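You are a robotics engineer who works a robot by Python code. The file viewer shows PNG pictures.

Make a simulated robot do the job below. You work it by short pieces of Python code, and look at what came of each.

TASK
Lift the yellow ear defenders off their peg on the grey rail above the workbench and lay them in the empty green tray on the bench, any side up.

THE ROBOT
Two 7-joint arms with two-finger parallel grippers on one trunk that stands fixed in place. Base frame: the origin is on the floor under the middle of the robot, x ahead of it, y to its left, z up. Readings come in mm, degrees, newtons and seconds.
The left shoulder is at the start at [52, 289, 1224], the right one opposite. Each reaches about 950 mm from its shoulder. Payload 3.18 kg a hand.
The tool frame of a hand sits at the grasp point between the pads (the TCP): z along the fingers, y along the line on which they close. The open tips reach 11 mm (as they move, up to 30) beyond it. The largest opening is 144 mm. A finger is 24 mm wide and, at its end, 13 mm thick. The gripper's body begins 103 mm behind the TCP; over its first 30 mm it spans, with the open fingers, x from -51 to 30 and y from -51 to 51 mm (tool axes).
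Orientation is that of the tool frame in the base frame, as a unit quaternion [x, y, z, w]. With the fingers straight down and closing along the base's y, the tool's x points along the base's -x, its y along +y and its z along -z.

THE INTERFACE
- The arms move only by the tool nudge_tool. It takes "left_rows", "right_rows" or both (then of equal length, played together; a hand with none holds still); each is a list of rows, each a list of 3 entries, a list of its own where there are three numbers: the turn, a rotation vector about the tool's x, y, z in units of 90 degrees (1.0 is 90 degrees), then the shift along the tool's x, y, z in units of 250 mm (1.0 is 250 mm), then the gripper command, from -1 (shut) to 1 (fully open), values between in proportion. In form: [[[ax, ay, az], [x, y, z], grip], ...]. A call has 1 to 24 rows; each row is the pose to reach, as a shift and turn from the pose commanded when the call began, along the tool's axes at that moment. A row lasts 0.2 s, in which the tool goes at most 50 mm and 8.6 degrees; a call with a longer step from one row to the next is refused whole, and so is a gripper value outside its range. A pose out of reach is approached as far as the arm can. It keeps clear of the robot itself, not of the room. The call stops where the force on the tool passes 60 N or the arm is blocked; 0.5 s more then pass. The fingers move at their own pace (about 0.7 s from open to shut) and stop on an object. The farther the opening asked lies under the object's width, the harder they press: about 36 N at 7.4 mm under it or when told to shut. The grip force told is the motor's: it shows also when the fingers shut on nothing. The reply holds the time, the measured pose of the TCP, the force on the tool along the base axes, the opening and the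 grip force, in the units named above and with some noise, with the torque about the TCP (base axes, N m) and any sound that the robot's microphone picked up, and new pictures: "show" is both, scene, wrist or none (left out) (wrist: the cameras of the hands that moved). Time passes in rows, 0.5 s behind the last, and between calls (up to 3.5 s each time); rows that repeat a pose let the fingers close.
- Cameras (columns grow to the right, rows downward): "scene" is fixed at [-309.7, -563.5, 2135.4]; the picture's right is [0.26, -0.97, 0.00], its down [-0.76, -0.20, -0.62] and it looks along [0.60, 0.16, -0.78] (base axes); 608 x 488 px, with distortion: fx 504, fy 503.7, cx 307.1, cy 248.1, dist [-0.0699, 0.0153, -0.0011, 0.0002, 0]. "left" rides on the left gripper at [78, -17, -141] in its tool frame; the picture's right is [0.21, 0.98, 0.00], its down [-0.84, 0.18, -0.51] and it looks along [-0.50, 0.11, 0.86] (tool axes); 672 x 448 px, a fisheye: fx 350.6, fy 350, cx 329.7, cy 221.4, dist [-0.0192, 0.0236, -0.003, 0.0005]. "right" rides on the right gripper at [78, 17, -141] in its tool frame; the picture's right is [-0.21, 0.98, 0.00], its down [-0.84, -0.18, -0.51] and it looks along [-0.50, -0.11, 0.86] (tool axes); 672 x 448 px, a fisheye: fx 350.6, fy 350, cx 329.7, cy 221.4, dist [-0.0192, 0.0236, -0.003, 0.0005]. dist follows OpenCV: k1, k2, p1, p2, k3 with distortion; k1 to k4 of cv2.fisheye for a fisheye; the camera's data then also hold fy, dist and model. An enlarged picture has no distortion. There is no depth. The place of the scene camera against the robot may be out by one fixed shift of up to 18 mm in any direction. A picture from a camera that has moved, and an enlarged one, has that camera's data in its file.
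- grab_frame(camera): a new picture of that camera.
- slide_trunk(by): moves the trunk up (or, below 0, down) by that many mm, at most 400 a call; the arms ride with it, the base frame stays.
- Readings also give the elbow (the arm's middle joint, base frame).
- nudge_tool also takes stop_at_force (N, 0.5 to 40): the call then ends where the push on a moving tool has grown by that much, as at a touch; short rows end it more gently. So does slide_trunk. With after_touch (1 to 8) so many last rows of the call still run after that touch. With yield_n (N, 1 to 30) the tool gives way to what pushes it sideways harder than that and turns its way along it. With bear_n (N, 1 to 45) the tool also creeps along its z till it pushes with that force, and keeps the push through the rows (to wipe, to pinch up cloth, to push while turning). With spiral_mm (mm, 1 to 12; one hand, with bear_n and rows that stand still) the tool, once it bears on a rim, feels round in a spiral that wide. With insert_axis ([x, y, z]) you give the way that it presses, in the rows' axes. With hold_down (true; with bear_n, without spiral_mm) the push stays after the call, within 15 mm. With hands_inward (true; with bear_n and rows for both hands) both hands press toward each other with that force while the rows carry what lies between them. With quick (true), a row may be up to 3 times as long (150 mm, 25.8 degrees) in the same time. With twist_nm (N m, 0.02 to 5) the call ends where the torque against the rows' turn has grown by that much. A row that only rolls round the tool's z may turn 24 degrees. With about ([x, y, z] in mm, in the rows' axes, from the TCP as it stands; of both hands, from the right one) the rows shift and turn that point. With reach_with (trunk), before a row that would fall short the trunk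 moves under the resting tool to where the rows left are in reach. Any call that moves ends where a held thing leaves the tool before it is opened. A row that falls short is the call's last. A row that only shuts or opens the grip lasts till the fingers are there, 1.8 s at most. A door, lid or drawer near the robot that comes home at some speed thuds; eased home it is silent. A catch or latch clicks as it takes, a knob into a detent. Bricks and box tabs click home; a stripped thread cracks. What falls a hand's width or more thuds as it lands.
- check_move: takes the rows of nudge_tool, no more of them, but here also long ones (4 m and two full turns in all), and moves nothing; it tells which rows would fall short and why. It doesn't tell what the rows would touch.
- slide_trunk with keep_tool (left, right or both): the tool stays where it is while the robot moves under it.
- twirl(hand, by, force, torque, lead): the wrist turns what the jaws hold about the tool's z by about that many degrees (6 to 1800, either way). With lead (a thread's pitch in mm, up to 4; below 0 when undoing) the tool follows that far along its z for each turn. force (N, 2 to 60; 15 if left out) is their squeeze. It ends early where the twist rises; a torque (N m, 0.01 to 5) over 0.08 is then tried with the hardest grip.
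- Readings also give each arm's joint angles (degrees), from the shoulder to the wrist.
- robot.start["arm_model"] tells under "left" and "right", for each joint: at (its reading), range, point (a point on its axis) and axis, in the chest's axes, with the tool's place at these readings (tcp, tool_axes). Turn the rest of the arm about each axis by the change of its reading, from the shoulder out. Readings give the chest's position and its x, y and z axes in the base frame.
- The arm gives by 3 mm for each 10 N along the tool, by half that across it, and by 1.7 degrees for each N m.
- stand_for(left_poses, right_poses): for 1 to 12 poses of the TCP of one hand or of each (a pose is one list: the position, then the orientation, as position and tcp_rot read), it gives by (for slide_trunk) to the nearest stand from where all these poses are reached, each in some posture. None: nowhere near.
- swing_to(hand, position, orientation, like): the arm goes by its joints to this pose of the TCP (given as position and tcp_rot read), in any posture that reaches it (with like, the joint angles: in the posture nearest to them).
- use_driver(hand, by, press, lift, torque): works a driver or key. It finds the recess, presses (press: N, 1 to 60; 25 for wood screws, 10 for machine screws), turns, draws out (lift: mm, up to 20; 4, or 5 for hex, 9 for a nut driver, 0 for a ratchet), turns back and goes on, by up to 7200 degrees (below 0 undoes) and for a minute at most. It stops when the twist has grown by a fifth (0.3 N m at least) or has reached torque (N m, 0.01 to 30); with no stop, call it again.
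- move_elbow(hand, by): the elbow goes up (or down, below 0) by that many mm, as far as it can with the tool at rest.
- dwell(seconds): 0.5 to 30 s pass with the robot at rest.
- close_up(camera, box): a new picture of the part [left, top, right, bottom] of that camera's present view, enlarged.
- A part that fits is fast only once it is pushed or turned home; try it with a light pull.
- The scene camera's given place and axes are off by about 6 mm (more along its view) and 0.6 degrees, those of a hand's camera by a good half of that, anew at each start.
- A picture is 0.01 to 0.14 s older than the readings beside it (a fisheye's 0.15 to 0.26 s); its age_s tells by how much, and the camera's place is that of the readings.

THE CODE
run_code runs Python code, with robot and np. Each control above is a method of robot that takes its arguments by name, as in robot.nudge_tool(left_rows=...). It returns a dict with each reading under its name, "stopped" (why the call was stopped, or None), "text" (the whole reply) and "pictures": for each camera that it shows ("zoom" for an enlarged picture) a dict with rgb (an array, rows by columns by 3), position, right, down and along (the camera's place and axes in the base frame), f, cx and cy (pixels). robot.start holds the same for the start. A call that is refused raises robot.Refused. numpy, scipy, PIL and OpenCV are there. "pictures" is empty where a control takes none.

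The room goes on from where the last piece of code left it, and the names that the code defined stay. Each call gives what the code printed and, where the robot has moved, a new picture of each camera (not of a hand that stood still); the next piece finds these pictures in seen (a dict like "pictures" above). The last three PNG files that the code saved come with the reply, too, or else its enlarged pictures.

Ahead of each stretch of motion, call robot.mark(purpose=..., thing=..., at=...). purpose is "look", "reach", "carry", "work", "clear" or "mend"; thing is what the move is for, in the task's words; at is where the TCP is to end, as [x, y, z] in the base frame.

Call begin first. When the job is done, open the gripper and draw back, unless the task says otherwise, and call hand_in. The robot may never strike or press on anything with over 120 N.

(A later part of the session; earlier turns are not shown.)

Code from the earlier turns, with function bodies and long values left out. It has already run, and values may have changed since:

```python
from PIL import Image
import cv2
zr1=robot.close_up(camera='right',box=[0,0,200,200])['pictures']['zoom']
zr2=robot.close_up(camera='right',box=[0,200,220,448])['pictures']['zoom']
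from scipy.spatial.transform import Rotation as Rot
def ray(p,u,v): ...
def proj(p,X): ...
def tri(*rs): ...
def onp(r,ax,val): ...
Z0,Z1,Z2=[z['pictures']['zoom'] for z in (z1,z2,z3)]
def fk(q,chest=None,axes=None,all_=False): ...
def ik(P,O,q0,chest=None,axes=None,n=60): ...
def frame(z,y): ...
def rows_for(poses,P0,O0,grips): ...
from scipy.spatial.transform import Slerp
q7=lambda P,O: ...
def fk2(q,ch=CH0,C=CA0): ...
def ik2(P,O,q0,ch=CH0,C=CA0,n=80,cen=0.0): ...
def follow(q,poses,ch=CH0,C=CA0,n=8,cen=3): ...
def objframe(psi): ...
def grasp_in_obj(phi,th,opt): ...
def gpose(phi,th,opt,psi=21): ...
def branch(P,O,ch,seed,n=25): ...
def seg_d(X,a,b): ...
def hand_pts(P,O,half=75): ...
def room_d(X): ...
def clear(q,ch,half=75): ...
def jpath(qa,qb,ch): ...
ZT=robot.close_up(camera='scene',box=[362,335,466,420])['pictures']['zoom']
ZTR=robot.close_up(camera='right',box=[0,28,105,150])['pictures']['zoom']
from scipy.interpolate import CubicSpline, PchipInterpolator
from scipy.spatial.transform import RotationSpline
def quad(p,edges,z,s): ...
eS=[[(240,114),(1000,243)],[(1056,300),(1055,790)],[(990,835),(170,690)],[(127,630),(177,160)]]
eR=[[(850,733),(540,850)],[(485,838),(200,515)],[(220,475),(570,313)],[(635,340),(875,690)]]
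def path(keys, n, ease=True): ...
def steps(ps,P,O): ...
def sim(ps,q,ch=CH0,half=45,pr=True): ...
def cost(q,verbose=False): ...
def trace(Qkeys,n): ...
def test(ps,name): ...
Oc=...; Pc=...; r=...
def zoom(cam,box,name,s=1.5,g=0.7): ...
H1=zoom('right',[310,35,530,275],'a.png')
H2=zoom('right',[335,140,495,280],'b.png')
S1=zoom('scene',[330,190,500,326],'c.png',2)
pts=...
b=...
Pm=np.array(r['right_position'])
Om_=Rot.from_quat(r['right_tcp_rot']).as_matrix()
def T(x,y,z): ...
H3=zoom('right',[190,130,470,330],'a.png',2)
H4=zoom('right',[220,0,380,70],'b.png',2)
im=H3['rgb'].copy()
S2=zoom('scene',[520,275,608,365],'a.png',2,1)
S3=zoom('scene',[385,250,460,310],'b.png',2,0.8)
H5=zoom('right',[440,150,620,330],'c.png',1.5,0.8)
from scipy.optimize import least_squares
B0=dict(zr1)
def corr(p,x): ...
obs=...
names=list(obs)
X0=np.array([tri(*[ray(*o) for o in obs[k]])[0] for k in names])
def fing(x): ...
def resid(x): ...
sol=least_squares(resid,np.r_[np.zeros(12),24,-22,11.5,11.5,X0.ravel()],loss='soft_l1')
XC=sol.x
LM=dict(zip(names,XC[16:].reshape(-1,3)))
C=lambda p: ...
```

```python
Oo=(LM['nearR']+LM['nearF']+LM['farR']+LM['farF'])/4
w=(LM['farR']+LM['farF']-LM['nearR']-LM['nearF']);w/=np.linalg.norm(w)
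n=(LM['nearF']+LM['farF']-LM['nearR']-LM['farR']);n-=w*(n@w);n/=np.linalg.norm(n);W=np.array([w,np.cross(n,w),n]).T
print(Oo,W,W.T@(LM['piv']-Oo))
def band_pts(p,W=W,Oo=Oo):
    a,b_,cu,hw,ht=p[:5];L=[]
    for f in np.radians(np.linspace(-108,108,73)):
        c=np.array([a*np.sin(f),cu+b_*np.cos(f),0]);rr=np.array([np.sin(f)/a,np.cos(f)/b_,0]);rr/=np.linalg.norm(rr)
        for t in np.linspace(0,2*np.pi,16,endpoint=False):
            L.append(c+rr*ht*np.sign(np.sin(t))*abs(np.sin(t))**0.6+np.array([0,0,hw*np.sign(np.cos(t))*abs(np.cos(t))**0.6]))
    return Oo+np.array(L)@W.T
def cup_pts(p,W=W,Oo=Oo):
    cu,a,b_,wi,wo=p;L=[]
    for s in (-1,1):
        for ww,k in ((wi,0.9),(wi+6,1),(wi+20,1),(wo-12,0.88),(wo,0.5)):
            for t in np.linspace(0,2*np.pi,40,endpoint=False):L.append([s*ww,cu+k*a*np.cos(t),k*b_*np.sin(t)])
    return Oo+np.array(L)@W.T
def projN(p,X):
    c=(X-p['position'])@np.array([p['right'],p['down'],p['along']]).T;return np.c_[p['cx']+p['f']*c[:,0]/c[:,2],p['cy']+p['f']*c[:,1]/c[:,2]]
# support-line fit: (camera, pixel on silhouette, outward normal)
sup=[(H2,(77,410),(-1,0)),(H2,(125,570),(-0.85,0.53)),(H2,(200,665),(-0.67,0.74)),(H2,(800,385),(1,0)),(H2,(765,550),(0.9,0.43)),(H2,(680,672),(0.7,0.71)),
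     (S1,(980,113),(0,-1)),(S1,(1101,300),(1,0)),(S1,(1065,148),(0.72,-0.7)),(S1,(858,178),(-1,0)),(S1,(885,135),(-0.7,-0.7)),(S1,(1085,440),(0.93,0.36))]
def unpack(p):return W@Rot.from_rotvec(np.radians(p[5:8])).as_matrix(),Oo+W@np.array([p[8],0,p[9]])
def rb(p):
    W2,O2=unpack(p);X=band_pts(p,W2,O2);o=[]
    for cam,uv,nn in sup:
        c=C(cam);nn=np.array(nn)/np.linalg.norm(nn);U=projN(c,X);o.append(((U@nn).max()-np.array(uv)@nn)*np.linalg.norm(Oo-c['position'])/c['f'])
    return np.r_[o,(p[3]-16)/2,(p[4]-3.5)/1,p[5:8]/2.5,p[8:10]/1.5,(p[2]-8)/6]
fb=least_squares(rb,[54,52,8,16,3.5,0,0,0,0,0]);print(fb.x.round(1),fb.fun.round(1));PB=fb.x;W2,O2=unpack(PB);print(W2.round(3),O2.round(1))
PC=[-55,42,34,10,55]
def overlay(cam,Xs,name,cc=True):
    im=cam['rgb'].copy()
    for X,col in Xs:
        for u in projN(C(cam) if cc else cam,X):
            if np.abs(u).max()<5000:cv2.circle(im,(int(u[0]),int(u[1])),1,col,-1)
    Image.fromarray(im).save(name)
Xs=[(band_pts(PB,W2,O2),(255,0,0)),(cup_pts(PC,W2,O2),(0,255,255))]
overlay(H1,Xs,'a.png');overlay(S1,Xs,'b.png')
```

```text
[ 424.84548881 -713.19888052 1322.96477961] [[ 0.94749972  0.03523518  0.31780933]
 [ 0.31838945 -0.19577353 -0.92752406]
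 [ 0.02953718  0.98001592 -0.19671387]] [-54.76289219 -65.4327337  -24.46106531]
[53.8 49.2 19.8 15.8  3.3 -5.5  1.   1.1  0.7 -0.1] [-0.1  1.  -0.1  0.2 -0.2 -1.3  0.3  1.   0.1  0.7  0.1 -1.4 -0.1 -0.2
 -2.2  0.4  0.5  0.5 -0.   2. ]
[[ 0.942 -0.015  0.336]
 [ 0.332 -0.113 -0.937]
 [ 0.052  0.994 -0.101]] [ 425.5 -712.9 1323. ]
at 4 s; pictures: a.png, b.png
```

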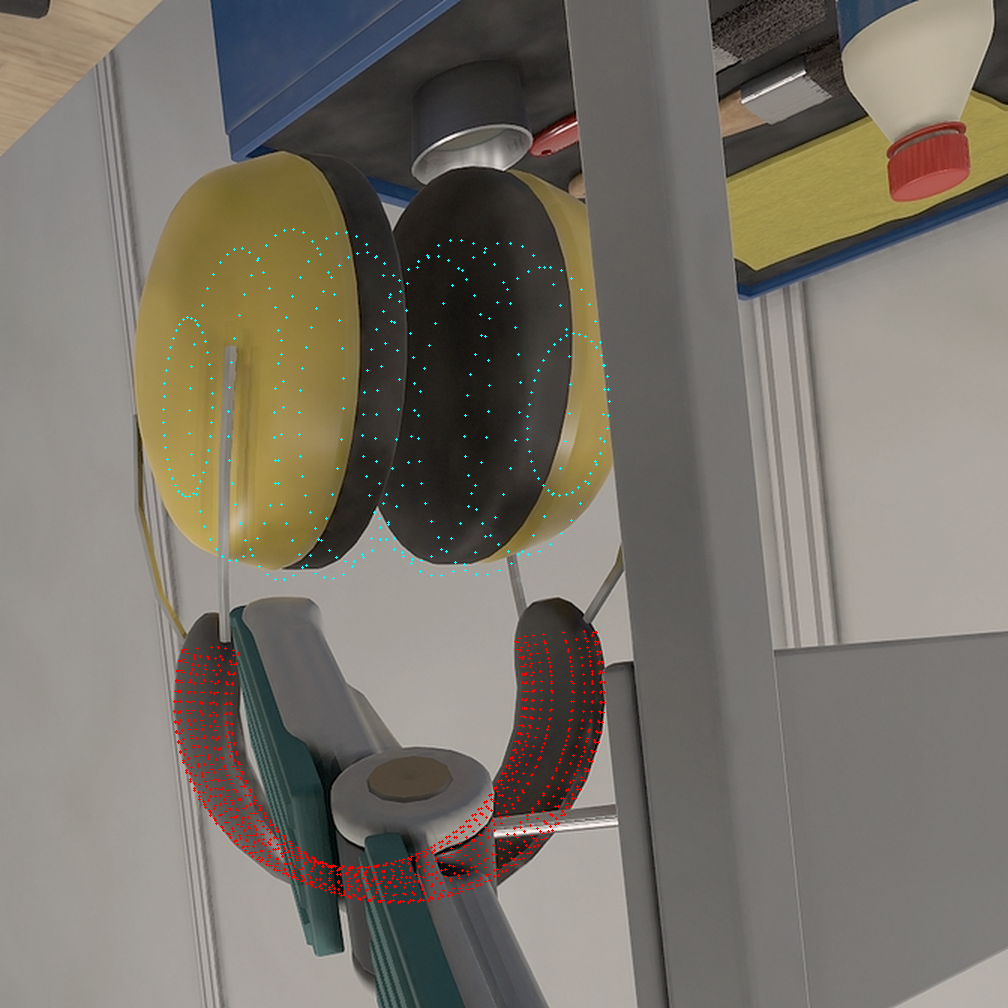

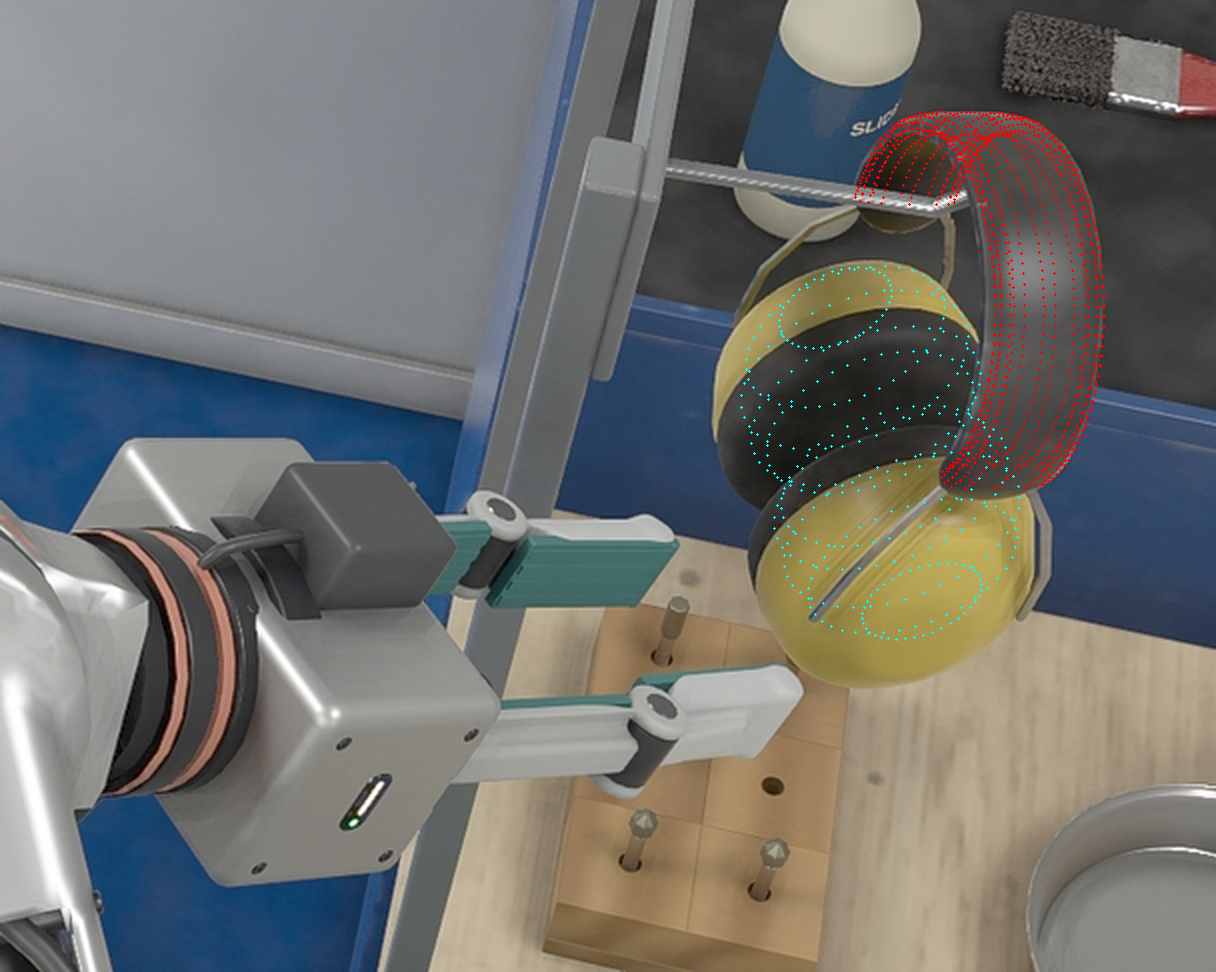

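```python
supc=[(H1,(290,152),(0,-1)),(H1,(136,350),(-1,0)),(H1,(290,570),(0,1)),(H1,(195,180),(-0.65,-0.76)),(H1,(180,525),(-0.7,0.7)),(H1,(570,195),(0.6,-0.8)),(H1,(575,512),(0.7,0.7)),
      (S1,(713,400),(-1,0)),(S1,(865,262),(0,-1)),(S1,(865,688),(0,1)),(S1,(1036,550),(1,0)),(S1,(785,650),(-0.75,0.66)),(S1,(1000,635),(0.65,0.76)),(S1,(745,312),(-0.75,-0.66)),(S1,(945,285),(0.65,-0.76))]
def rc(p):
    W3=W2@Rot.from_rotvec(np.radians([p[4],0,p[5]])).as_matrix();X=cup_pts([p[0],p[1],p[2],10,p[3]],W3,O2);o=[]
    for cam,uv,nn in supc:
        c=C(cam);nn=np.array(nn)/np.linalg.norm(nn);o.append(((projN(c,X)@nn).max()-np.array(uv)@nn)*np.linalg.norm(O2-c['position'])/c['f'])
    return np.r_[o,p[4]/2,p[5]/2]
fc=least_squares(rc,[-65,51,39,62,0,0]);print(fc.x.round(1),fc.fun.round(1));PC=[*fc.x[:3],10,fc.x[3]]
def hand2(P,O,op=40):
    L=[[x,y,z] for x in np.linspace(-29,29,7) for y in (-50,50) for z in np.linspace(-104,-165,7)]
    L+=[[x,y,z] for x in (-54,) for y in (-20,20) for z in (-110,-150)]
    L+=[[x,y,z] for x in (62,95) for y in (0,34) for z in (-125,-160)]
    L+=[[x,s*(op/2+t),z] for x in (-15,15) for s in (-1,1) for t,z in ((13,25),(13,0),(20,-38))]
    L+=[[x,s*45,-97] for x in (-15,15) for s in (-1,1)]
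    return P+np.array(L)@O.T
def raild(X):
    def box(l,h):return np.linalg.norm(np.maximum(np.maximum(np.array(l)-X,X-np.array(h)),0),axis=1)
    return np.minimum(box([366,-613,900],[385,-598,1421]),box([366,-619,1343],[655,-612,1421])).min()
qc=np.array(r['right_joint angles'])
uf=np.array([0.082,-0.9966,0]);Wf=np.array([np.cross(uf,[0,0,-1]),uf,[0,0,-1]]).T
def plan(phi,th,mis,over=24):
    f=np.radians(phi);pc=np.array([-PB[0]*np.sin(f),PB[2]+PB[1]*np.cos(f),0])
    G=grasp_in_obj(phi,th,'A');c=pc+np.array([0,0,-PB[3]+over/2])   # middle of the pinched part
    tcp=c-G[:,2]*(25-over/2)
    Rz=Rot.from_euler('z',mis,degrees=True).as_matrix();cw=O2+W2@c
    return cw+Rz@W2@(tcp-c),Rz@W2@G,tcp,G
for phi,th,mis in [(90,-20,22),(90,-10,18),(90,-10,20),(90,-5,18),(90,0,16),(80,-10,22),(80,0,18),(95,-10,18)]:
    P,O,tcp,G=plan(phi,th,mis)
    Of=Wf@G;Pf=np.array([280,-698,948])+Wf@(tcp-[0,-22,0])
    seq=[(P-45*O[:,2],O),(P,O),(P+[0,-60,15],O),(Pf+[0,0,120],Of),(Pf,Of)]
    o,me,mm=follow(qc,seq)
    print(phi,th,mis,P.round(),O[:,2].round(2),'cl',round(raild(hand2(P,O)),1),o[1].round(),o[-1].round(),round(me),round(mm),robot.check_move(right_rows=rows_for(seq,Pc,Oc,[-0.4]*5))['text'][:130])
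```

```text
[-66.   49.3  41.5  61.   -1.5  -0.7] [ 0.3  1.5 -0.8 -0.4  0.5  1.2  1.2  0.  -0.1 -1.5  0.3 -0.5 -0.5 -1.
 -0.6 -0.8 -0.4]
90 -20 22 [ 365. -721. 1346.] [ 0.61 -0.66 -0.43] cl 22.3 [  66.  121.  -33.  123. -140.   91. -145.] [  50.  111.  -73.   80.  -87.  101. -161.] 0 3 every row is in reach
90 -10 18 [ 366. -720. 1344.] [ 0.6  -0.76 -0.27] cl 19.1 [  60.  127.  -36.  131. -152.   84. -126.] [  56.  115.  -75.   92.  -94.   93. -149.] 0 7 every row is in reach
90 -10 20 [ 365. -720. 1344.] [ 0.62 -0.73 -0.27] cl 23.0 [  65.  125.  -39.  131. -151.   83. -130.] [  57.  115.  -76.   92.  -95.   94. -149.] 0 7 every row is in reach
90 -5 18 [ 365. -719. 1343.] [ 0.6  -0.77 -0.19] cl 21.7 [  55.  132.  -39.  134. -158.   76. -113.] [  55.  118.  -75.   97.  -97.   88. -143.] 0 4 every row is in reach
90 0 16 [ 366. -719. 1342.] [ 0.58 -0.81 -0.1 ] cl 19.5 [  38.  145.  -39.  137. -164.   68.  -85.] [  52.  120.  -73.  102.  -99.   82. -136.] 15 0 right hand would fall short: row 2, 3 (row 2: joint 2, 4, 5 at its end (1 is at the shoulder); short by 33.0 mm and 0.0 degrees; a
80 -10 22 [ 366. -721. 1352.] [ 0.62 -0.73 -0.27] cl 20.7 [  63.  126.  -37.  130. -150.   82. -140.] [  47.  115.  -70.   89.  -91.   92. -160.] 0 4 every row is in reach
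80 0 18 [ 366. -720. 1350.] [ 0.61 -0.79 -0.1 ] cl 19.8 [  45.  141.  -40.  136. -164.   68. -104.] [  52.  119.  -73.  100.  -98.   82. -147.] 3 0 every row is in reach
95 -10 18 [ 366. -719. 1340.] [ 0.61 -0.75 -0.27] cl 22.4 [  63.  126.  -38.  132. -152.   83. -122.] [  59.  116.  -77.   93.  -95.   93. -143.] 0 7 every row is in reach
at 4 s; pictures: scene
```

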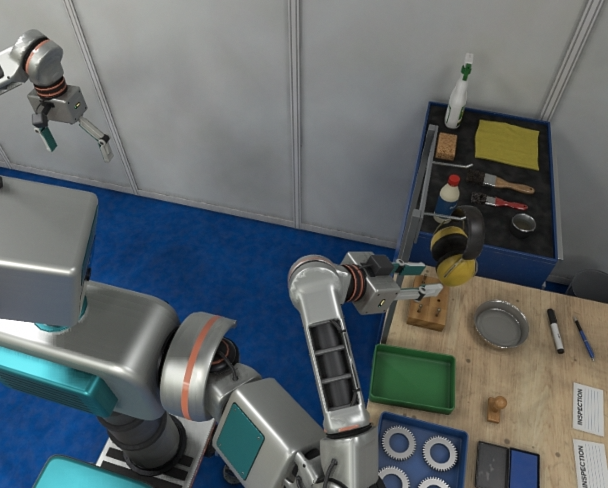

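```python
Pg,Og,tcp_o,G_o=plan(90,-10,16,over=25)
Pg=Pg+0.7*Og[:,1]
print(Pg,Og)
ps=path([(Pc,Oc),(Pg-55*Og[:,2],Og),(Pg-25*Og[:,2],Og),(Pg,Og)],8)
bp=band_pts(PB,W2,O2)
for P,O in ps:
    l=(bp-P)@O;m=(np.abs(l[:,0])<14)&(l[:,2]<27)
    print(P.round(),round(raild(hand2(P,O,44))),(l[m,1].min().round(),l[m,1].max().round()) if m.any() else None)
rows=rows_for(ps,Pc,Oc,[-0.38]*8)
c=robot.check_move(right_rows=rows)['text'];print(c,steps(ps,Pc,Oc))
if c.startswith('every') and min(raild(hand2(P,O,44)) for P,O in ps)>11:
    robot.mark(purpose='reach',thing='yellow ear defenders',at=Pg.round().tolist())
    r=robot.nudge_tool(right_rows=rows,show='both');print(r['text']);Pc,Oc=ps[-1]
    H6=zoom('right',[200,0,520,320],'a.png',1.5);S4=zoom('scene',[370,170,500,290],'b.png',2)
    Xs=[(band_pts(PB,W2,O2)[::3],(255,0,0))];overlay(H6,Xs,'a.png')
```

```text
[ 366.87595388 -719.86072075 1343.67198704] [[-0.1173197   0.81396193  0.56894821]
 [ 0.25110167  0.57860194 -0.77599468]
 [-0.96082467  0.05182439 -0.27226861]]
[ 280. -642. 1353.] 46 None
[ 294. -648. 1357.] 39 None
[ 310. -656. 1360.] 32 None
[ 325. -666. 1361.] 27 None
[ 339. -681. 1358.] 17 None
[ 351. -699. 1351.] 22 (np.float64(1.0), np.float64(6.0))
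[ 363. -714. 1346.] 18 (np.float64(-5.0), np.float64(7.0))
[ 367. -720. 1344.] 14 (np.float64(-8.0), np.float64(7.0))
every row is in reach (np.float64(22.9), np.float64(4.7))
t: 6.4
left_position: [437.1, 190.6, 1347.2]
left_tcp_rot: [-0.001, 1.0, -0.001, 0.0]
left_contact_force: [0.3, -0.4, 0.5]
left_ft_torque: [-0.01, 0.0, -0.02]
left_opening: 144.0
left_grasp_force: 0.0
left_joint angles: [142.7, 30.9, -101.3, 87.9, -97.7, 137.3, -172.4]
left_elbow: [257.8, 450.3, 1475.0]
right_position: [367.3, -719.8, 1344.2]
right_tcp_rot: [0.379, 0.702, -0.257, 0.545]
right_contact_force: [0.2, 0.7, -0.5]
right_ft_torque: [-0.02, 0.02, -0.01]
right_opening: 44.3
right_grasp_force: 0.0
right_joint angles: [64.0, 120.8, -36.0, 130.7, -157.6, 93.7, -132.5]
right_elbow: [-87.6, -611.9, 1320.6]
right joints allow a turn about the tool's z of: [310.0, -70.0]
trunk travel left (down, up): [-303.0, 66.0]
chest position: [30.9, 0.1, 1223.5]
chest axes: [[0.9999, 0.0, -0.0111], [0.0, 1.0, 0.0], [0.0111, 0.0, 0.9999]]
at 6 s; pictures: scene, right, b.png, a.png
```

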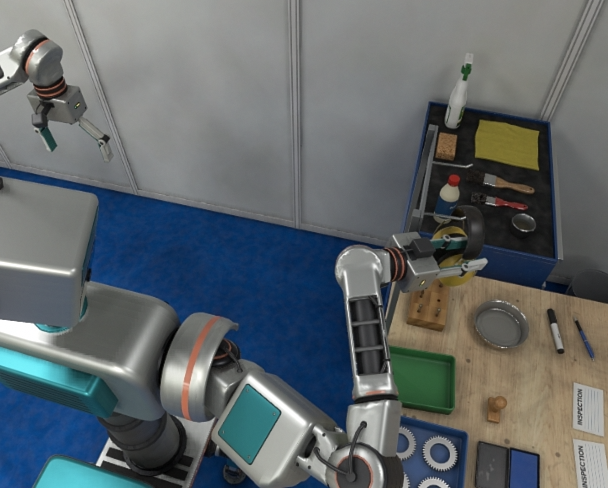

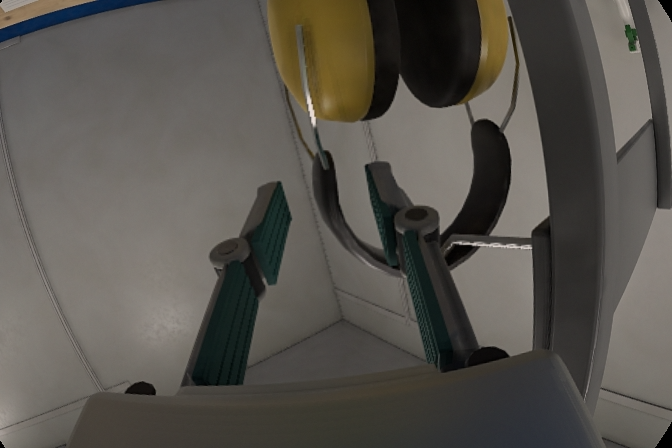

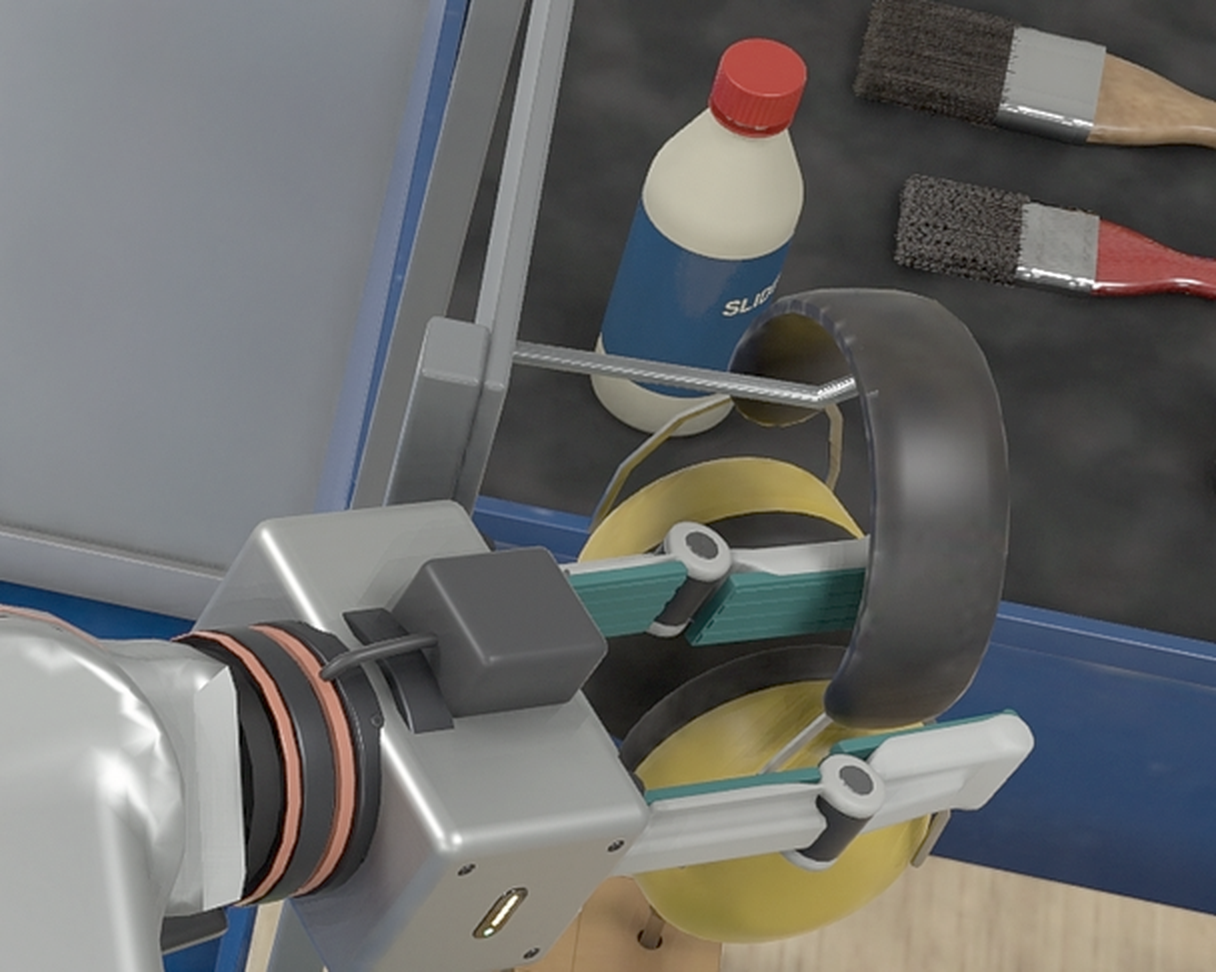

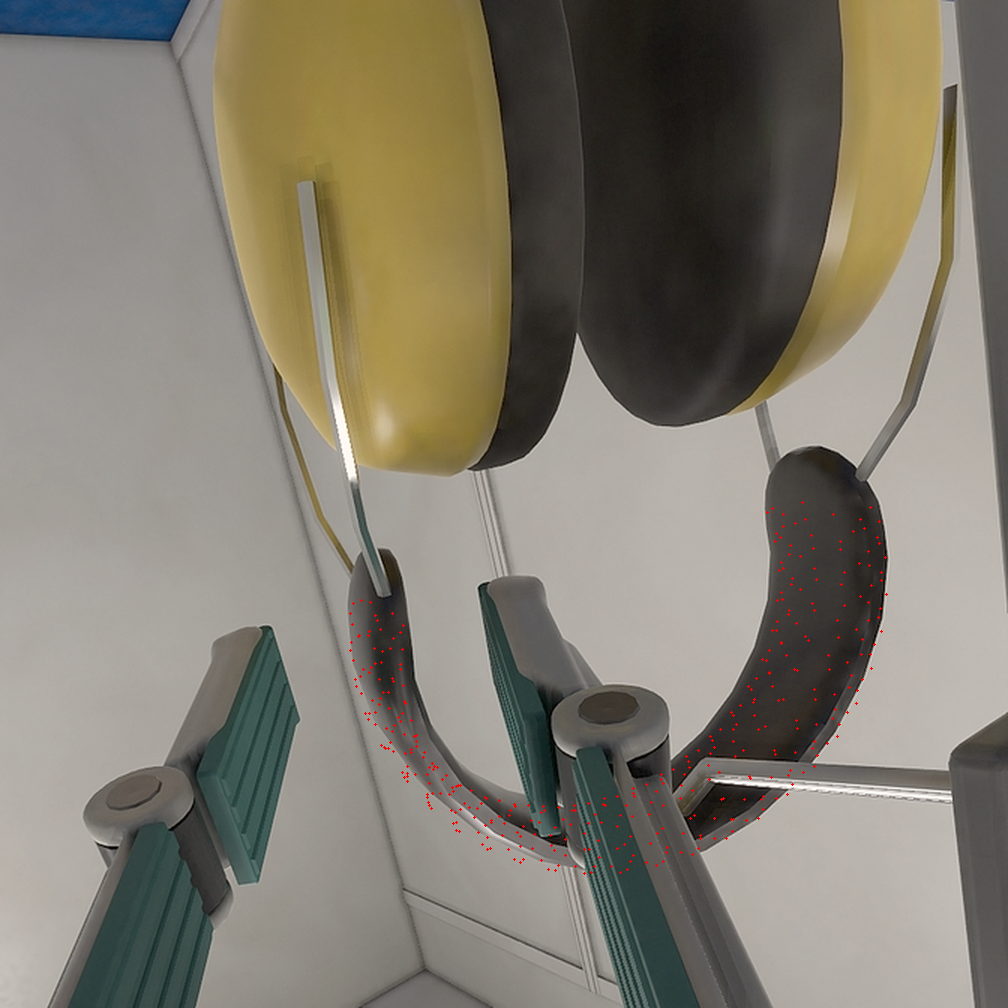

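```python
robot.mark(purpose='reach',thing='yellow ear defenders',at=Pg.round().tolist())
Z=[[0,0,0],[0,0,0]]
r=robot.nudge_tool(right_rows=[Z+[20/72-1],Z+[11/72-1],Z+[-1]],show='both');print('\n'.join(l for l in r['text'].split('\n') if not l.startswith('left')))
H7=zoom('right',[200,0,560,320],'a.png',1.5);S5=zoom('scene',[370,170,500,290],'b.png',2)
```

```text
t: 8.3
right_position: [368.7, -719.7, 1341.9]
right_tcp_rot: [0.378, 0.703, -0.257, 0.545]
right_contact_force: [-0.4, 0.0, -0.6]
right_mean force: [-0.1, 0.01, -0.16]
right_ft_torque: [-0.05, 0.1, 0.02]
right_opening: 10.7
right_grasp_force: 34.8
right_joint angles: [64.0, 120.9, -36.3, 130.8, -157.8, 93.5, -132.2]
right_elbow: [-87.6, -611.9, 1320.6]
right joints allow a turn about the tool's z of: [310.0, -70.0]
trunk travel left (down, up): [-303.0, 66.0]
chest position: [30.9, -0.0, 1223.4]
chest axes: [[0.9999, 0.0, -0.0111], [0.0, 1.0, 0.0001], [0.0111, -0.0001, 0.9999]]
at 8 s; pictures: scene, right, a.png, b.png
```

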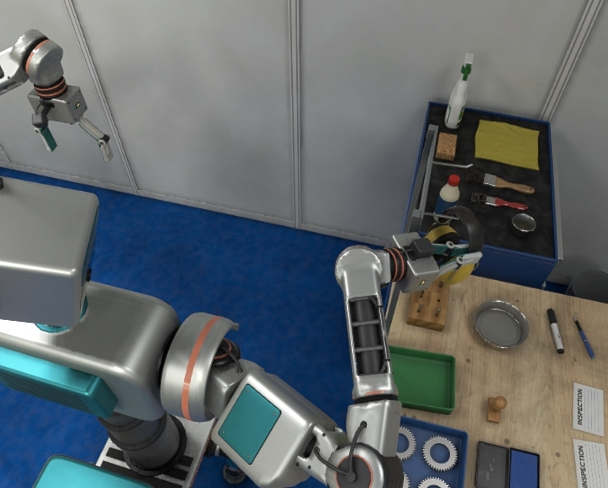

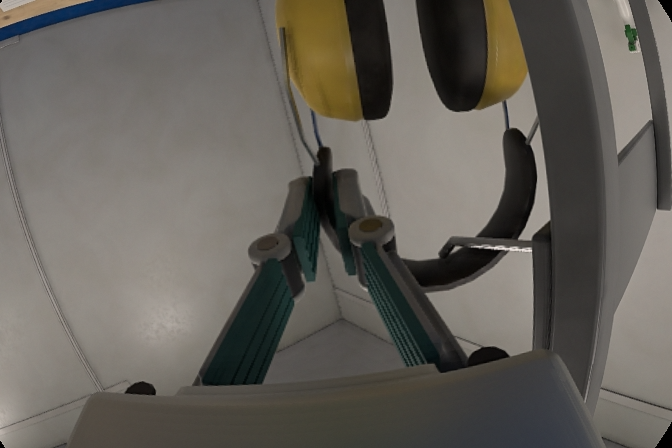

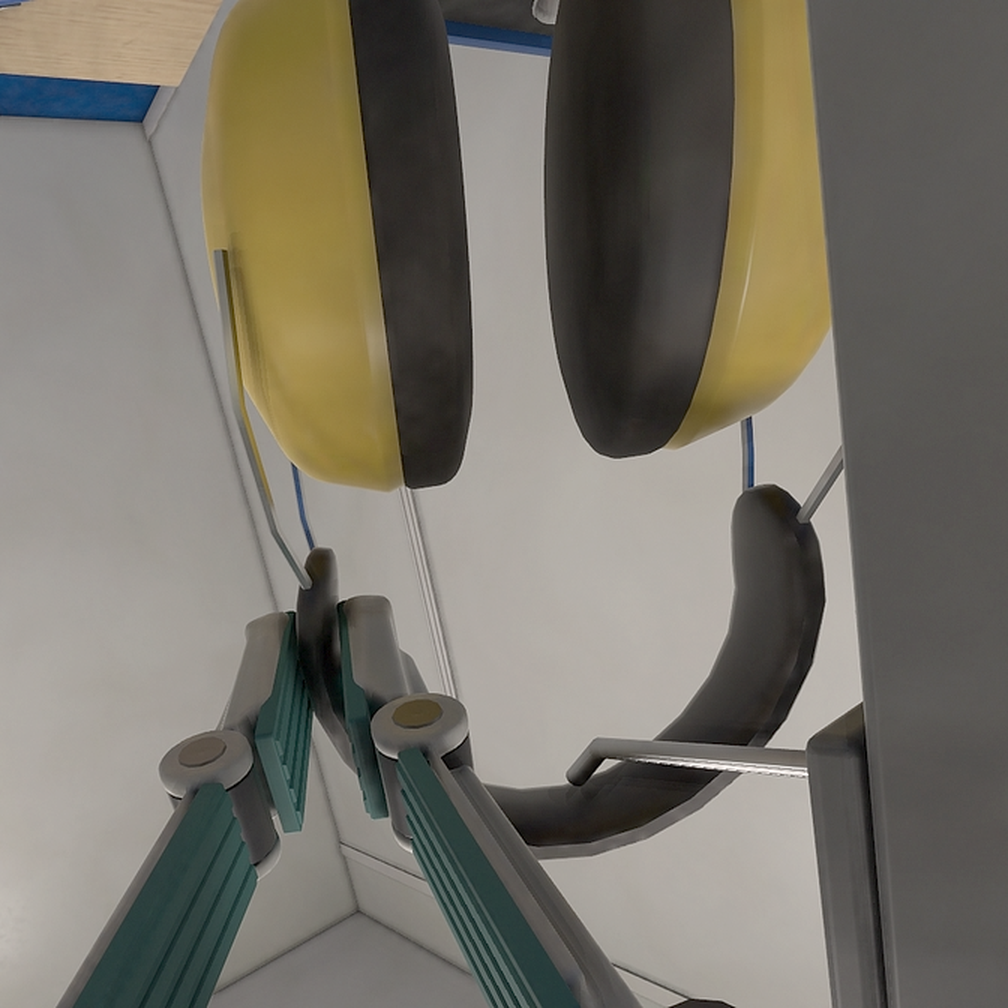

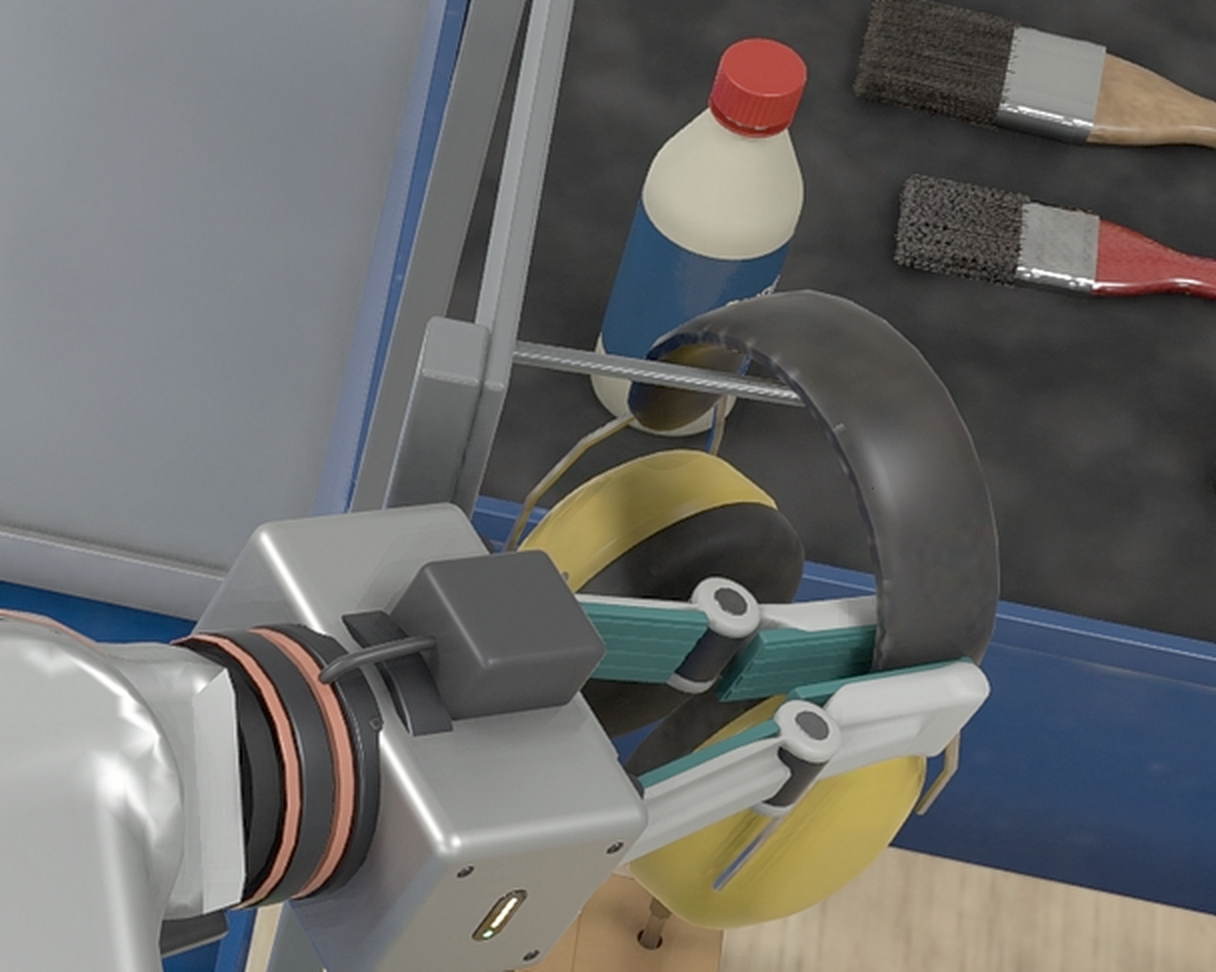

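```python
# refine landmarks with the third view, then express in object frame
ex={'piv':(306,182),'nearR':(386,595),'nearF':(351,572),'farR':(861,478),'farF':(776,462)}
LO={}
for k,uv in ex.items():
    X,e=tri(*[ray(C(p),u,v) for p,u,v in obs[k]+[(H6,*uv)]]);LO[k]=W2.T@(X-O2);print(k,X,e,LO[k].round(1))
def fitpose(ob,Wi,Oi):
    def f(x):
        Wn=Rot.from_rotvec(x[:3]).as_matrix()@Wi;o=[]
        for k,p,u,v in ob:
            a,d=ray(C(p),u,v);o.append(np.cross(Oi+x[3:]+Wn@LO[k]-a,d)*(1 if p['position'][2]<2000 else 0.6))
        return np.concatenate(o)
    s=least_squares(f,np.zeros(6),x_scale=[.02]*3+[1]*3);print('res',np.abs(s.fun).max().round(1))
    return Rot.from_rotvec(s.x[:3]).as_matrix()@Wi,Oi+s.x[3:]
W3,O3=fitpose([('piv',H7,221,251),('piv',S5,719,886),('nearR',H7,309,586),('farR',H7,803,519),('farR',S5,632,416),('farF',H7,750,487),('farF',S5,721,397),('nearF',H7,311,548)],W2,O2)
print(W3.round(3),O3.round(1))
Pm=np.array(r['right_position']);Om_=Rot.from_quat(r['right_tcp_rot']).as_matrix()
Wt=Om_.T@W3;Ot=Om_.T@(O3-Pm);print('in tool',Wt.round(3),Ot.round(1),'tcp in obj',(W3.T@(Pm-O3)).round(1))
PB[2]-=1.5
I3=np.eye(3);Z3=np.zeros(3)
OBJ=np.vstack([band_pts(PB,I3,Z3),cup_pts(PC,Rot.from_rotvec(np.radians([fc.x[4],0,fc.x[5]])).as_matrix(),Z3)])
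print(OBJ.min(0),OBJ.max(0))
Xs=[(O3+OBJ@W3.T,(255,0,0))];overlay(H7,Xs,'a.png');overlay(S5,Xs,'b.png')
```

```text
piv [ 363.8 -695.5 1260.5] [1.3, 0.3, 1.2] [-55.6 -63.1 -30.7]
nearR [ 371.7 -717.1 1322.1] [1.6, 0.5, 1.4] [-52.1   0.4 -14. ]
nearF [ 381.2 -744.  1317.9] [1.3, 0.2, 1.2] [-52.3  -0.9  14.8]
farR [ 470.8 -684.2 1326. ] [1.9, 0.4, 1.7] [ 52.4  -0.9 -12. ]
farF [ 481.2 -710.4 1319.5] [1.5, 0.4, 1.3] [53.1 -4.6 16.7]
res 2.1
[[ 0.757 -0.032  0.652]
 [ 0.639 -0.17  -0.75 ]
 [ 0.135  0.985 -0.108]] [ 421.1 -702.3 1321.9]
in tool [[-0.06  -0.985 -0.163]
 [ 0.993 -0.075  0.087]
 [-0.098 -0.157  0.983]] [17.3 51.6 22. ] tcp in obj [-48.1  24.4 -23.3]
[ -62.09756036 -115.58210692  -39.70188058] [60.47659433 70.81033949 43.25491198]
at 8 s; pictures: a.png, b.png
```

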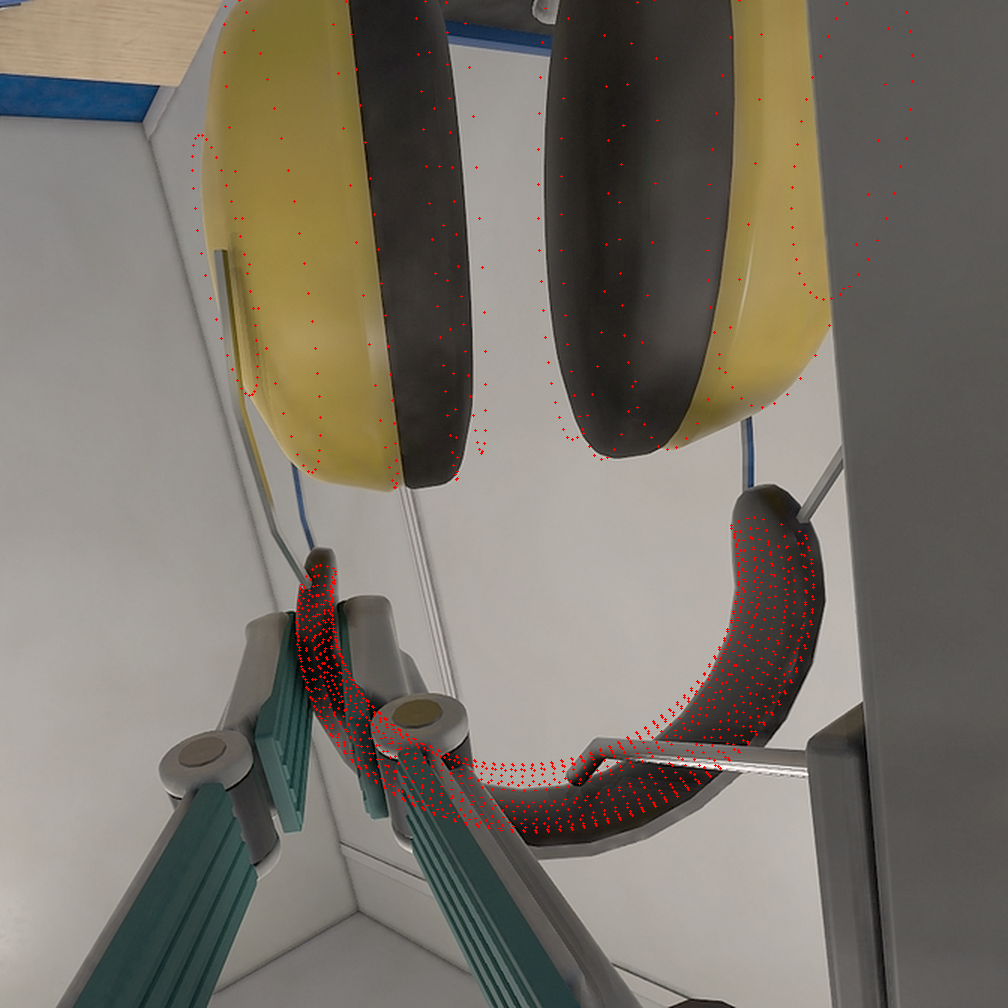

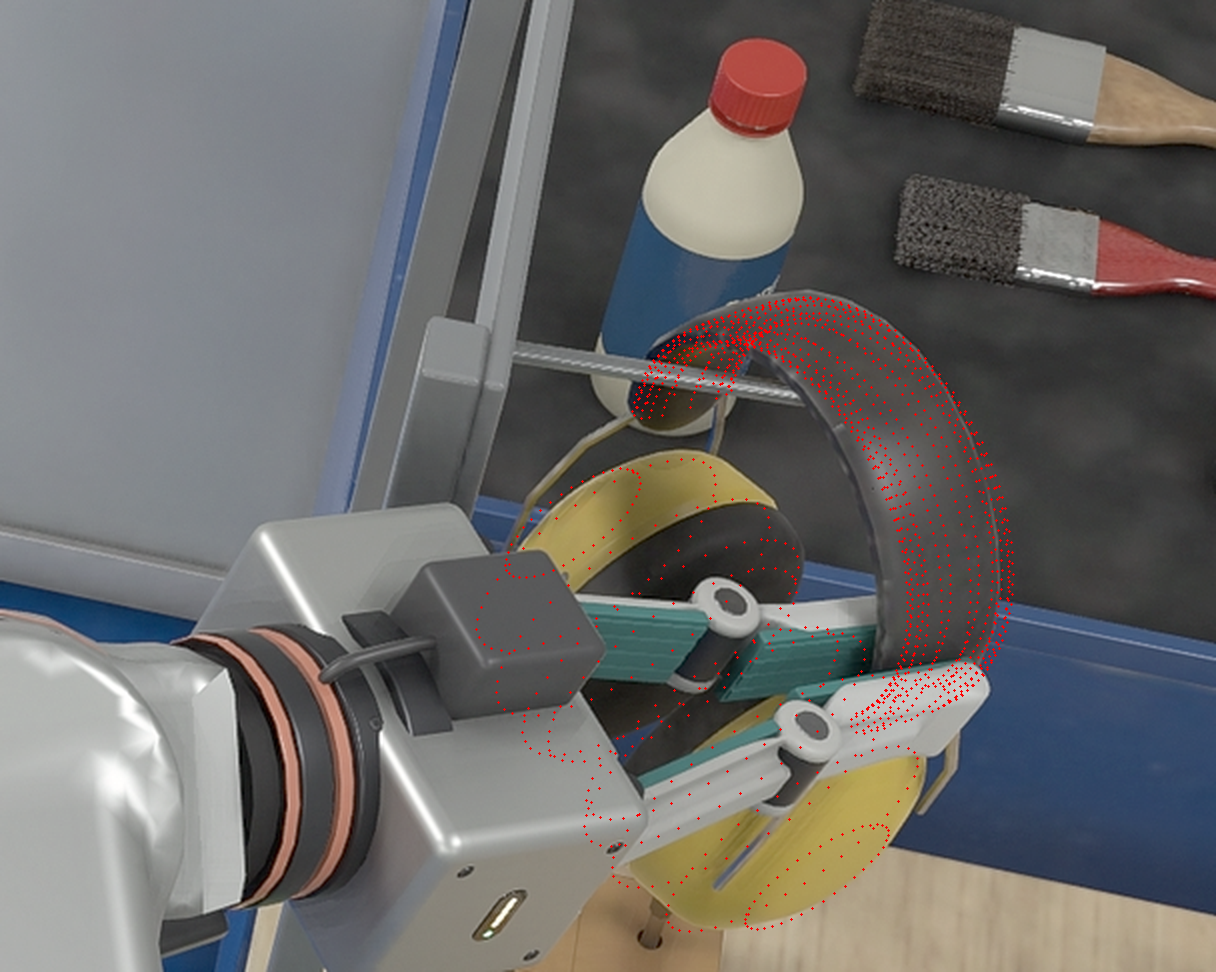

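```python
TRAY=np.array([280,-698.,909])
def place(Wt,Ot,shift=4,yaw=3,tilt=0,du=0):
    # object frame: cups' middle over the tray's centre line + shift; band swung away from the finger's wall by yaw
    Wn=Rot.from_euler('z',yaw,degrees=True).as_matrix()@Wf@Rot.from_euler('x',-tilt,degrees=True).as_matrix()
    X=OBJ@Wn.T;l=X@Wf
    On=TRAY+Wf@np.array([shift,du-(l[:,1].min()+l[:,1].max())/2,0]);On[2]=TRAY[2]-X[:,2].min()
    O=Wn@Wt.T;return On-O@Ot,O,Wn,On
Pf,Of,Wn,On=place(Wt,Ot);print(Pf,Of.round(2))
Pa=Pf+[0,0,140]
sl=Slerp([0,1],Rot.from_matrix([Oc,Of]));print(np.degrees(Rot.from_matrix(Oc.T@Of).magnitude()))
first=[(Pc+d,Oc) for d in np.array([[0,-1,6],[0,-7,16],[0,-26,21],[-2,-54,19]])]
keys=[first[-1],(Pc+[-15,-88,0],sl(0.08).as_matrix()),(np.array([285,-800,1230.]),sl(0.52).as_matrix()),(Pa,Of)]
def path2(keys,n):
    Ps=np.array([k[0] for k in keys],float);Rs=Rot.from_matrix([k[1] for k in keys])
    d=[max(np.linalg.norm(Ps[i+1]-Ps[i])/40,np.degrees((Rs[i+1]*Rs[i].inv()).magnitude())/8.6) for i in range(len(keys)-1)]
    t=np.r_[0,np.cumsum(d)];t/=t[-1];s=np.arange(1,n+1)/n;a=0.3;v=1/(1-a/2);s=np.where(s>1-a,1-v*(1-s)**2/(2*a),v*s)
    cs=CubicSpline(t,Ps,bc_type='natural');rs=RotationSpline(t,Rs);return [(cs(x),rs(x).as_matrix()) for x in s]
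ps=first+path2(keys,17)
OT=Ot+OBJ@Wt.T
def pegd(X):return min(seg_d(X,[427,-618,1377],[427,-697,1377]).min(),seg_d(X,[427,-697,1377],[427,-708,1387]).min())-3
q=np.array(r['right_joint angles']);mc=999
for i,(P,O) in enumerate(ps):
    q,e=ik2(P,O,q,cen=2);X=P+OT@O.T;h=hand2(P,O,11)
    print(i,P.round(),'peg',round(pegd(X)),'obj-rail',round(raild(X)),'hand',round(raild(h)),'zmin',X[:,2].min().round(),q.round(),fk2(q)[2][3].round(),round(e))
    mc=min(mc,raild(X),raild(h))
rows=rows_for(ps,Pc,Oc,[-1]*len(ps))
c=robot.check_move(right_rows=rows+rows_for([(Pf,Of)],Pc,Oc,[-1]))['text'];print(c,steps(ps,Pc,Oc),mc)
```

```text
[ 241.49881803 -751.23349309  975.51704297] [[-0.19  0.97 -0.12]
 [ 0.97  0.21  0.14]
 [ 0.16 -0.09 -0.98]]
86.92018202422561
0 [ 367. -721. 1350.] peg 4 obj-rail 40 hand 14 zmin 1212.0 [  62.  122.  -35.  130. -156.   92. -131.] [ -92. -606. 1331.] 0
1 [ 367. -727. 1360.] peg 13 obj-rail 46 hand 15 zmin 1222.0 [  61.  122.  -33.  128. -155.   91. -132.] [ -92. -605. 1336.] 0
2 [ 367. -746. 1365.] peg 15 obj-rail 59 hand 23 zmin 1227.0 [  62.  123.  -34.  125. -153.   88. -133.] [ -94. -604. 1335.] 0
3 [ 365. -774. 1363.] peg 17 obj-rail 84 hand 41 zmin 1225.0 [  63.  123.  -38.  122. -152.   83. -134.] [ -98. -604. 1328.] 0
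4 [ 356. -799. 1350.] peg 39 obj-rail 103 hand 60 zmin 1212.0 [  64.  123.  -39.  117. -147.   82. -138.] [ -99. -604. 1327.] 0
5 [ 346. -817. 1335.] peg 63 obj-rail 112 hand 76 zmin 1198.0 [  63.  123.  -40.  113. -142.   82. -142.] [ -98. -604. 1328.] 0
6 [ 336. -826. 1319.] peg 82 obj-rail 113 hand 87 zmin 1183.0 [  62.  123.  -40.  110. -137.   84. -145.] [ -97. -603. 1333.] 0
7 [ 324. -828. 1301.] peg 98 obj-rail 107 hand 94 zmin 1167.0 [  60.  124.  -39.  108. -133.   87. -147.] [ -96. -601. 1339.] 0
8 [ 313. -824. 1282.] peg 114 obj-rail 97 hand 99 zmin 1151.0 [  58.  124.  -39.  106. -129.   91. -149.] [ -95. -600. 1346.] 0
9 [ 302. -816. 1262.] peg 129 obj-rail 84 hand 101 zmin 1136.0 [  56.  125.  -39.  105. -125.   94. -151.] [ -93. -598. 1352.] 0
10 [ 291. -806. 1243.] peg 144 obj-rail 69 hand 103 zmin 1122.0 [  54.  125.  -39.  103. -122.   98. -153.] [ -90. -597. 1358.] 0
11 [ 282. -797. 1224.] peg 161 obj-rail 57 hand 104 zmin 1109.0 [  52.  125.  -40.  102. -119.  101. -154.] [ -85. -597. 1363.] 0
12 [ 274. -788. 1205.] peg 179 obj-rail 48 hand 106 zmin 1097.0 [  50.  125.  -40.  100. -116.  104. -156.] [ -79. -598. 1367.] 0
13 [ 266. -780. 1188.] peg 198 obj-rail 42 hand 109 zmin 1087.0 [  48.  125.  -41.   97. -113.  107. -158.] [ -71. -600. 1370.] 0
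14 [ 260. -773. 1171.] peg 216 obj-rail 40 hand 112 zmin 1077.0 [  45.  124.  -42.   95. -110.  109. -159.] [ -62. -602. 1372.] 0
15 [ 254. -766. 1155.] peg 235 obj-rail 36 hand 111 zmin 1069.0 [  42.  123.  -42.   92. -107.  112. -161.] [ -51. -605. 1373.] 0
16 [ 249. -761. 1140.] peg 250 obj-rail 34 hand 109 zmin 1061.0 [  40.  122.  -43.   89. -104.  114. -163.] [ -40. -608. 1374.] 0
17 [ 246. -757. 1130.] peg 257 obj-rail 34 hand 109 zmin 1056.0 [  37.  121.  -44.   87. -102.  115. -165.] [ -31. -610. 1375.] 0
18 [ 243. -754. 1122.] peg 263 obj-rail 34 hand 109 zmin 1052.0 [  35.  121.  -44.   85. -100.  116. -166.] [ -24. -612. 1376.] 0
19 [ 242. -752. 1117.] peg 266 obj-rail 34 hand 110 zmin 1050.0 [  33.  121.  -44.   84.  -99.  116. -167.] [ -19. -612. 1377.] 0
20 [ 241. -751. 1116.] peg 267 obj-rail 34 hand 110 zmin 1049.0 [  32.  121.  -44.   84.  -97.  116. -167.] [ -17. -612. 1379.] 0
every row is in reach (np.float64(29.5), np.float64(6.5)) 14.194291692494971
at 8 s; pictures: scene
```

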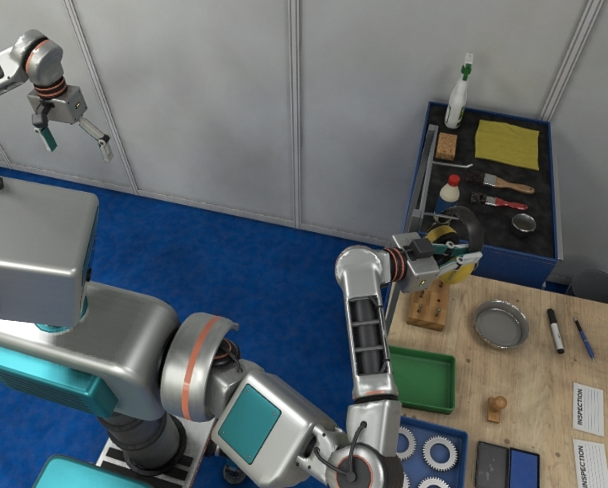

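```python
robot.mark(purpose='carry',thing='yellow ear defenders',at=Pa.round().tolist())
r=robot.nudge_tool(right_rows=rows,show='both');Pc,Oc=ps[-1]
def rp(r):print(r['stopped']);print('\n'.join(l for l in r['text'].split('\n') if not l.startswith('left')))
rp(r)
H8=zoom('right',[200,0,580,330],'a.png',1.5);S6=zoom('scene',[350,280,500,420],'b.png',2)
```

```text
None
t: 12.9
right_position: [241.8, -751.0, 1116.6]
right_tcp_rot: [0.63, 0.771, 0.018, -0.091]
right_contact_force: [0.0, -0.5, -2.1]
right_ft_torque: [-0.16, 0.07, -0.02]
right_opening: 10.7
right_grasp_force: 34.8
right_joint angles: [39.7, 117.2, -44.8, 84.2, -107.3, 123.6, -168.4]
right_elbow: [-23.0, -619.5, 1351.9]
right joints allow a turn about the tool's z of: [360.0, 0.0]
trunk travel left (down, up): [-303.0, 66.0]
chest position: [32.0, -1.4, 1223.8]
chest axes: [[0.9999, 0.0, -0.01], [0.0, 1.0, 0.0001], [0.01, -0.0001, 0.9999]]
at 13 s; pictures: scene, right, a.png, b.png
```

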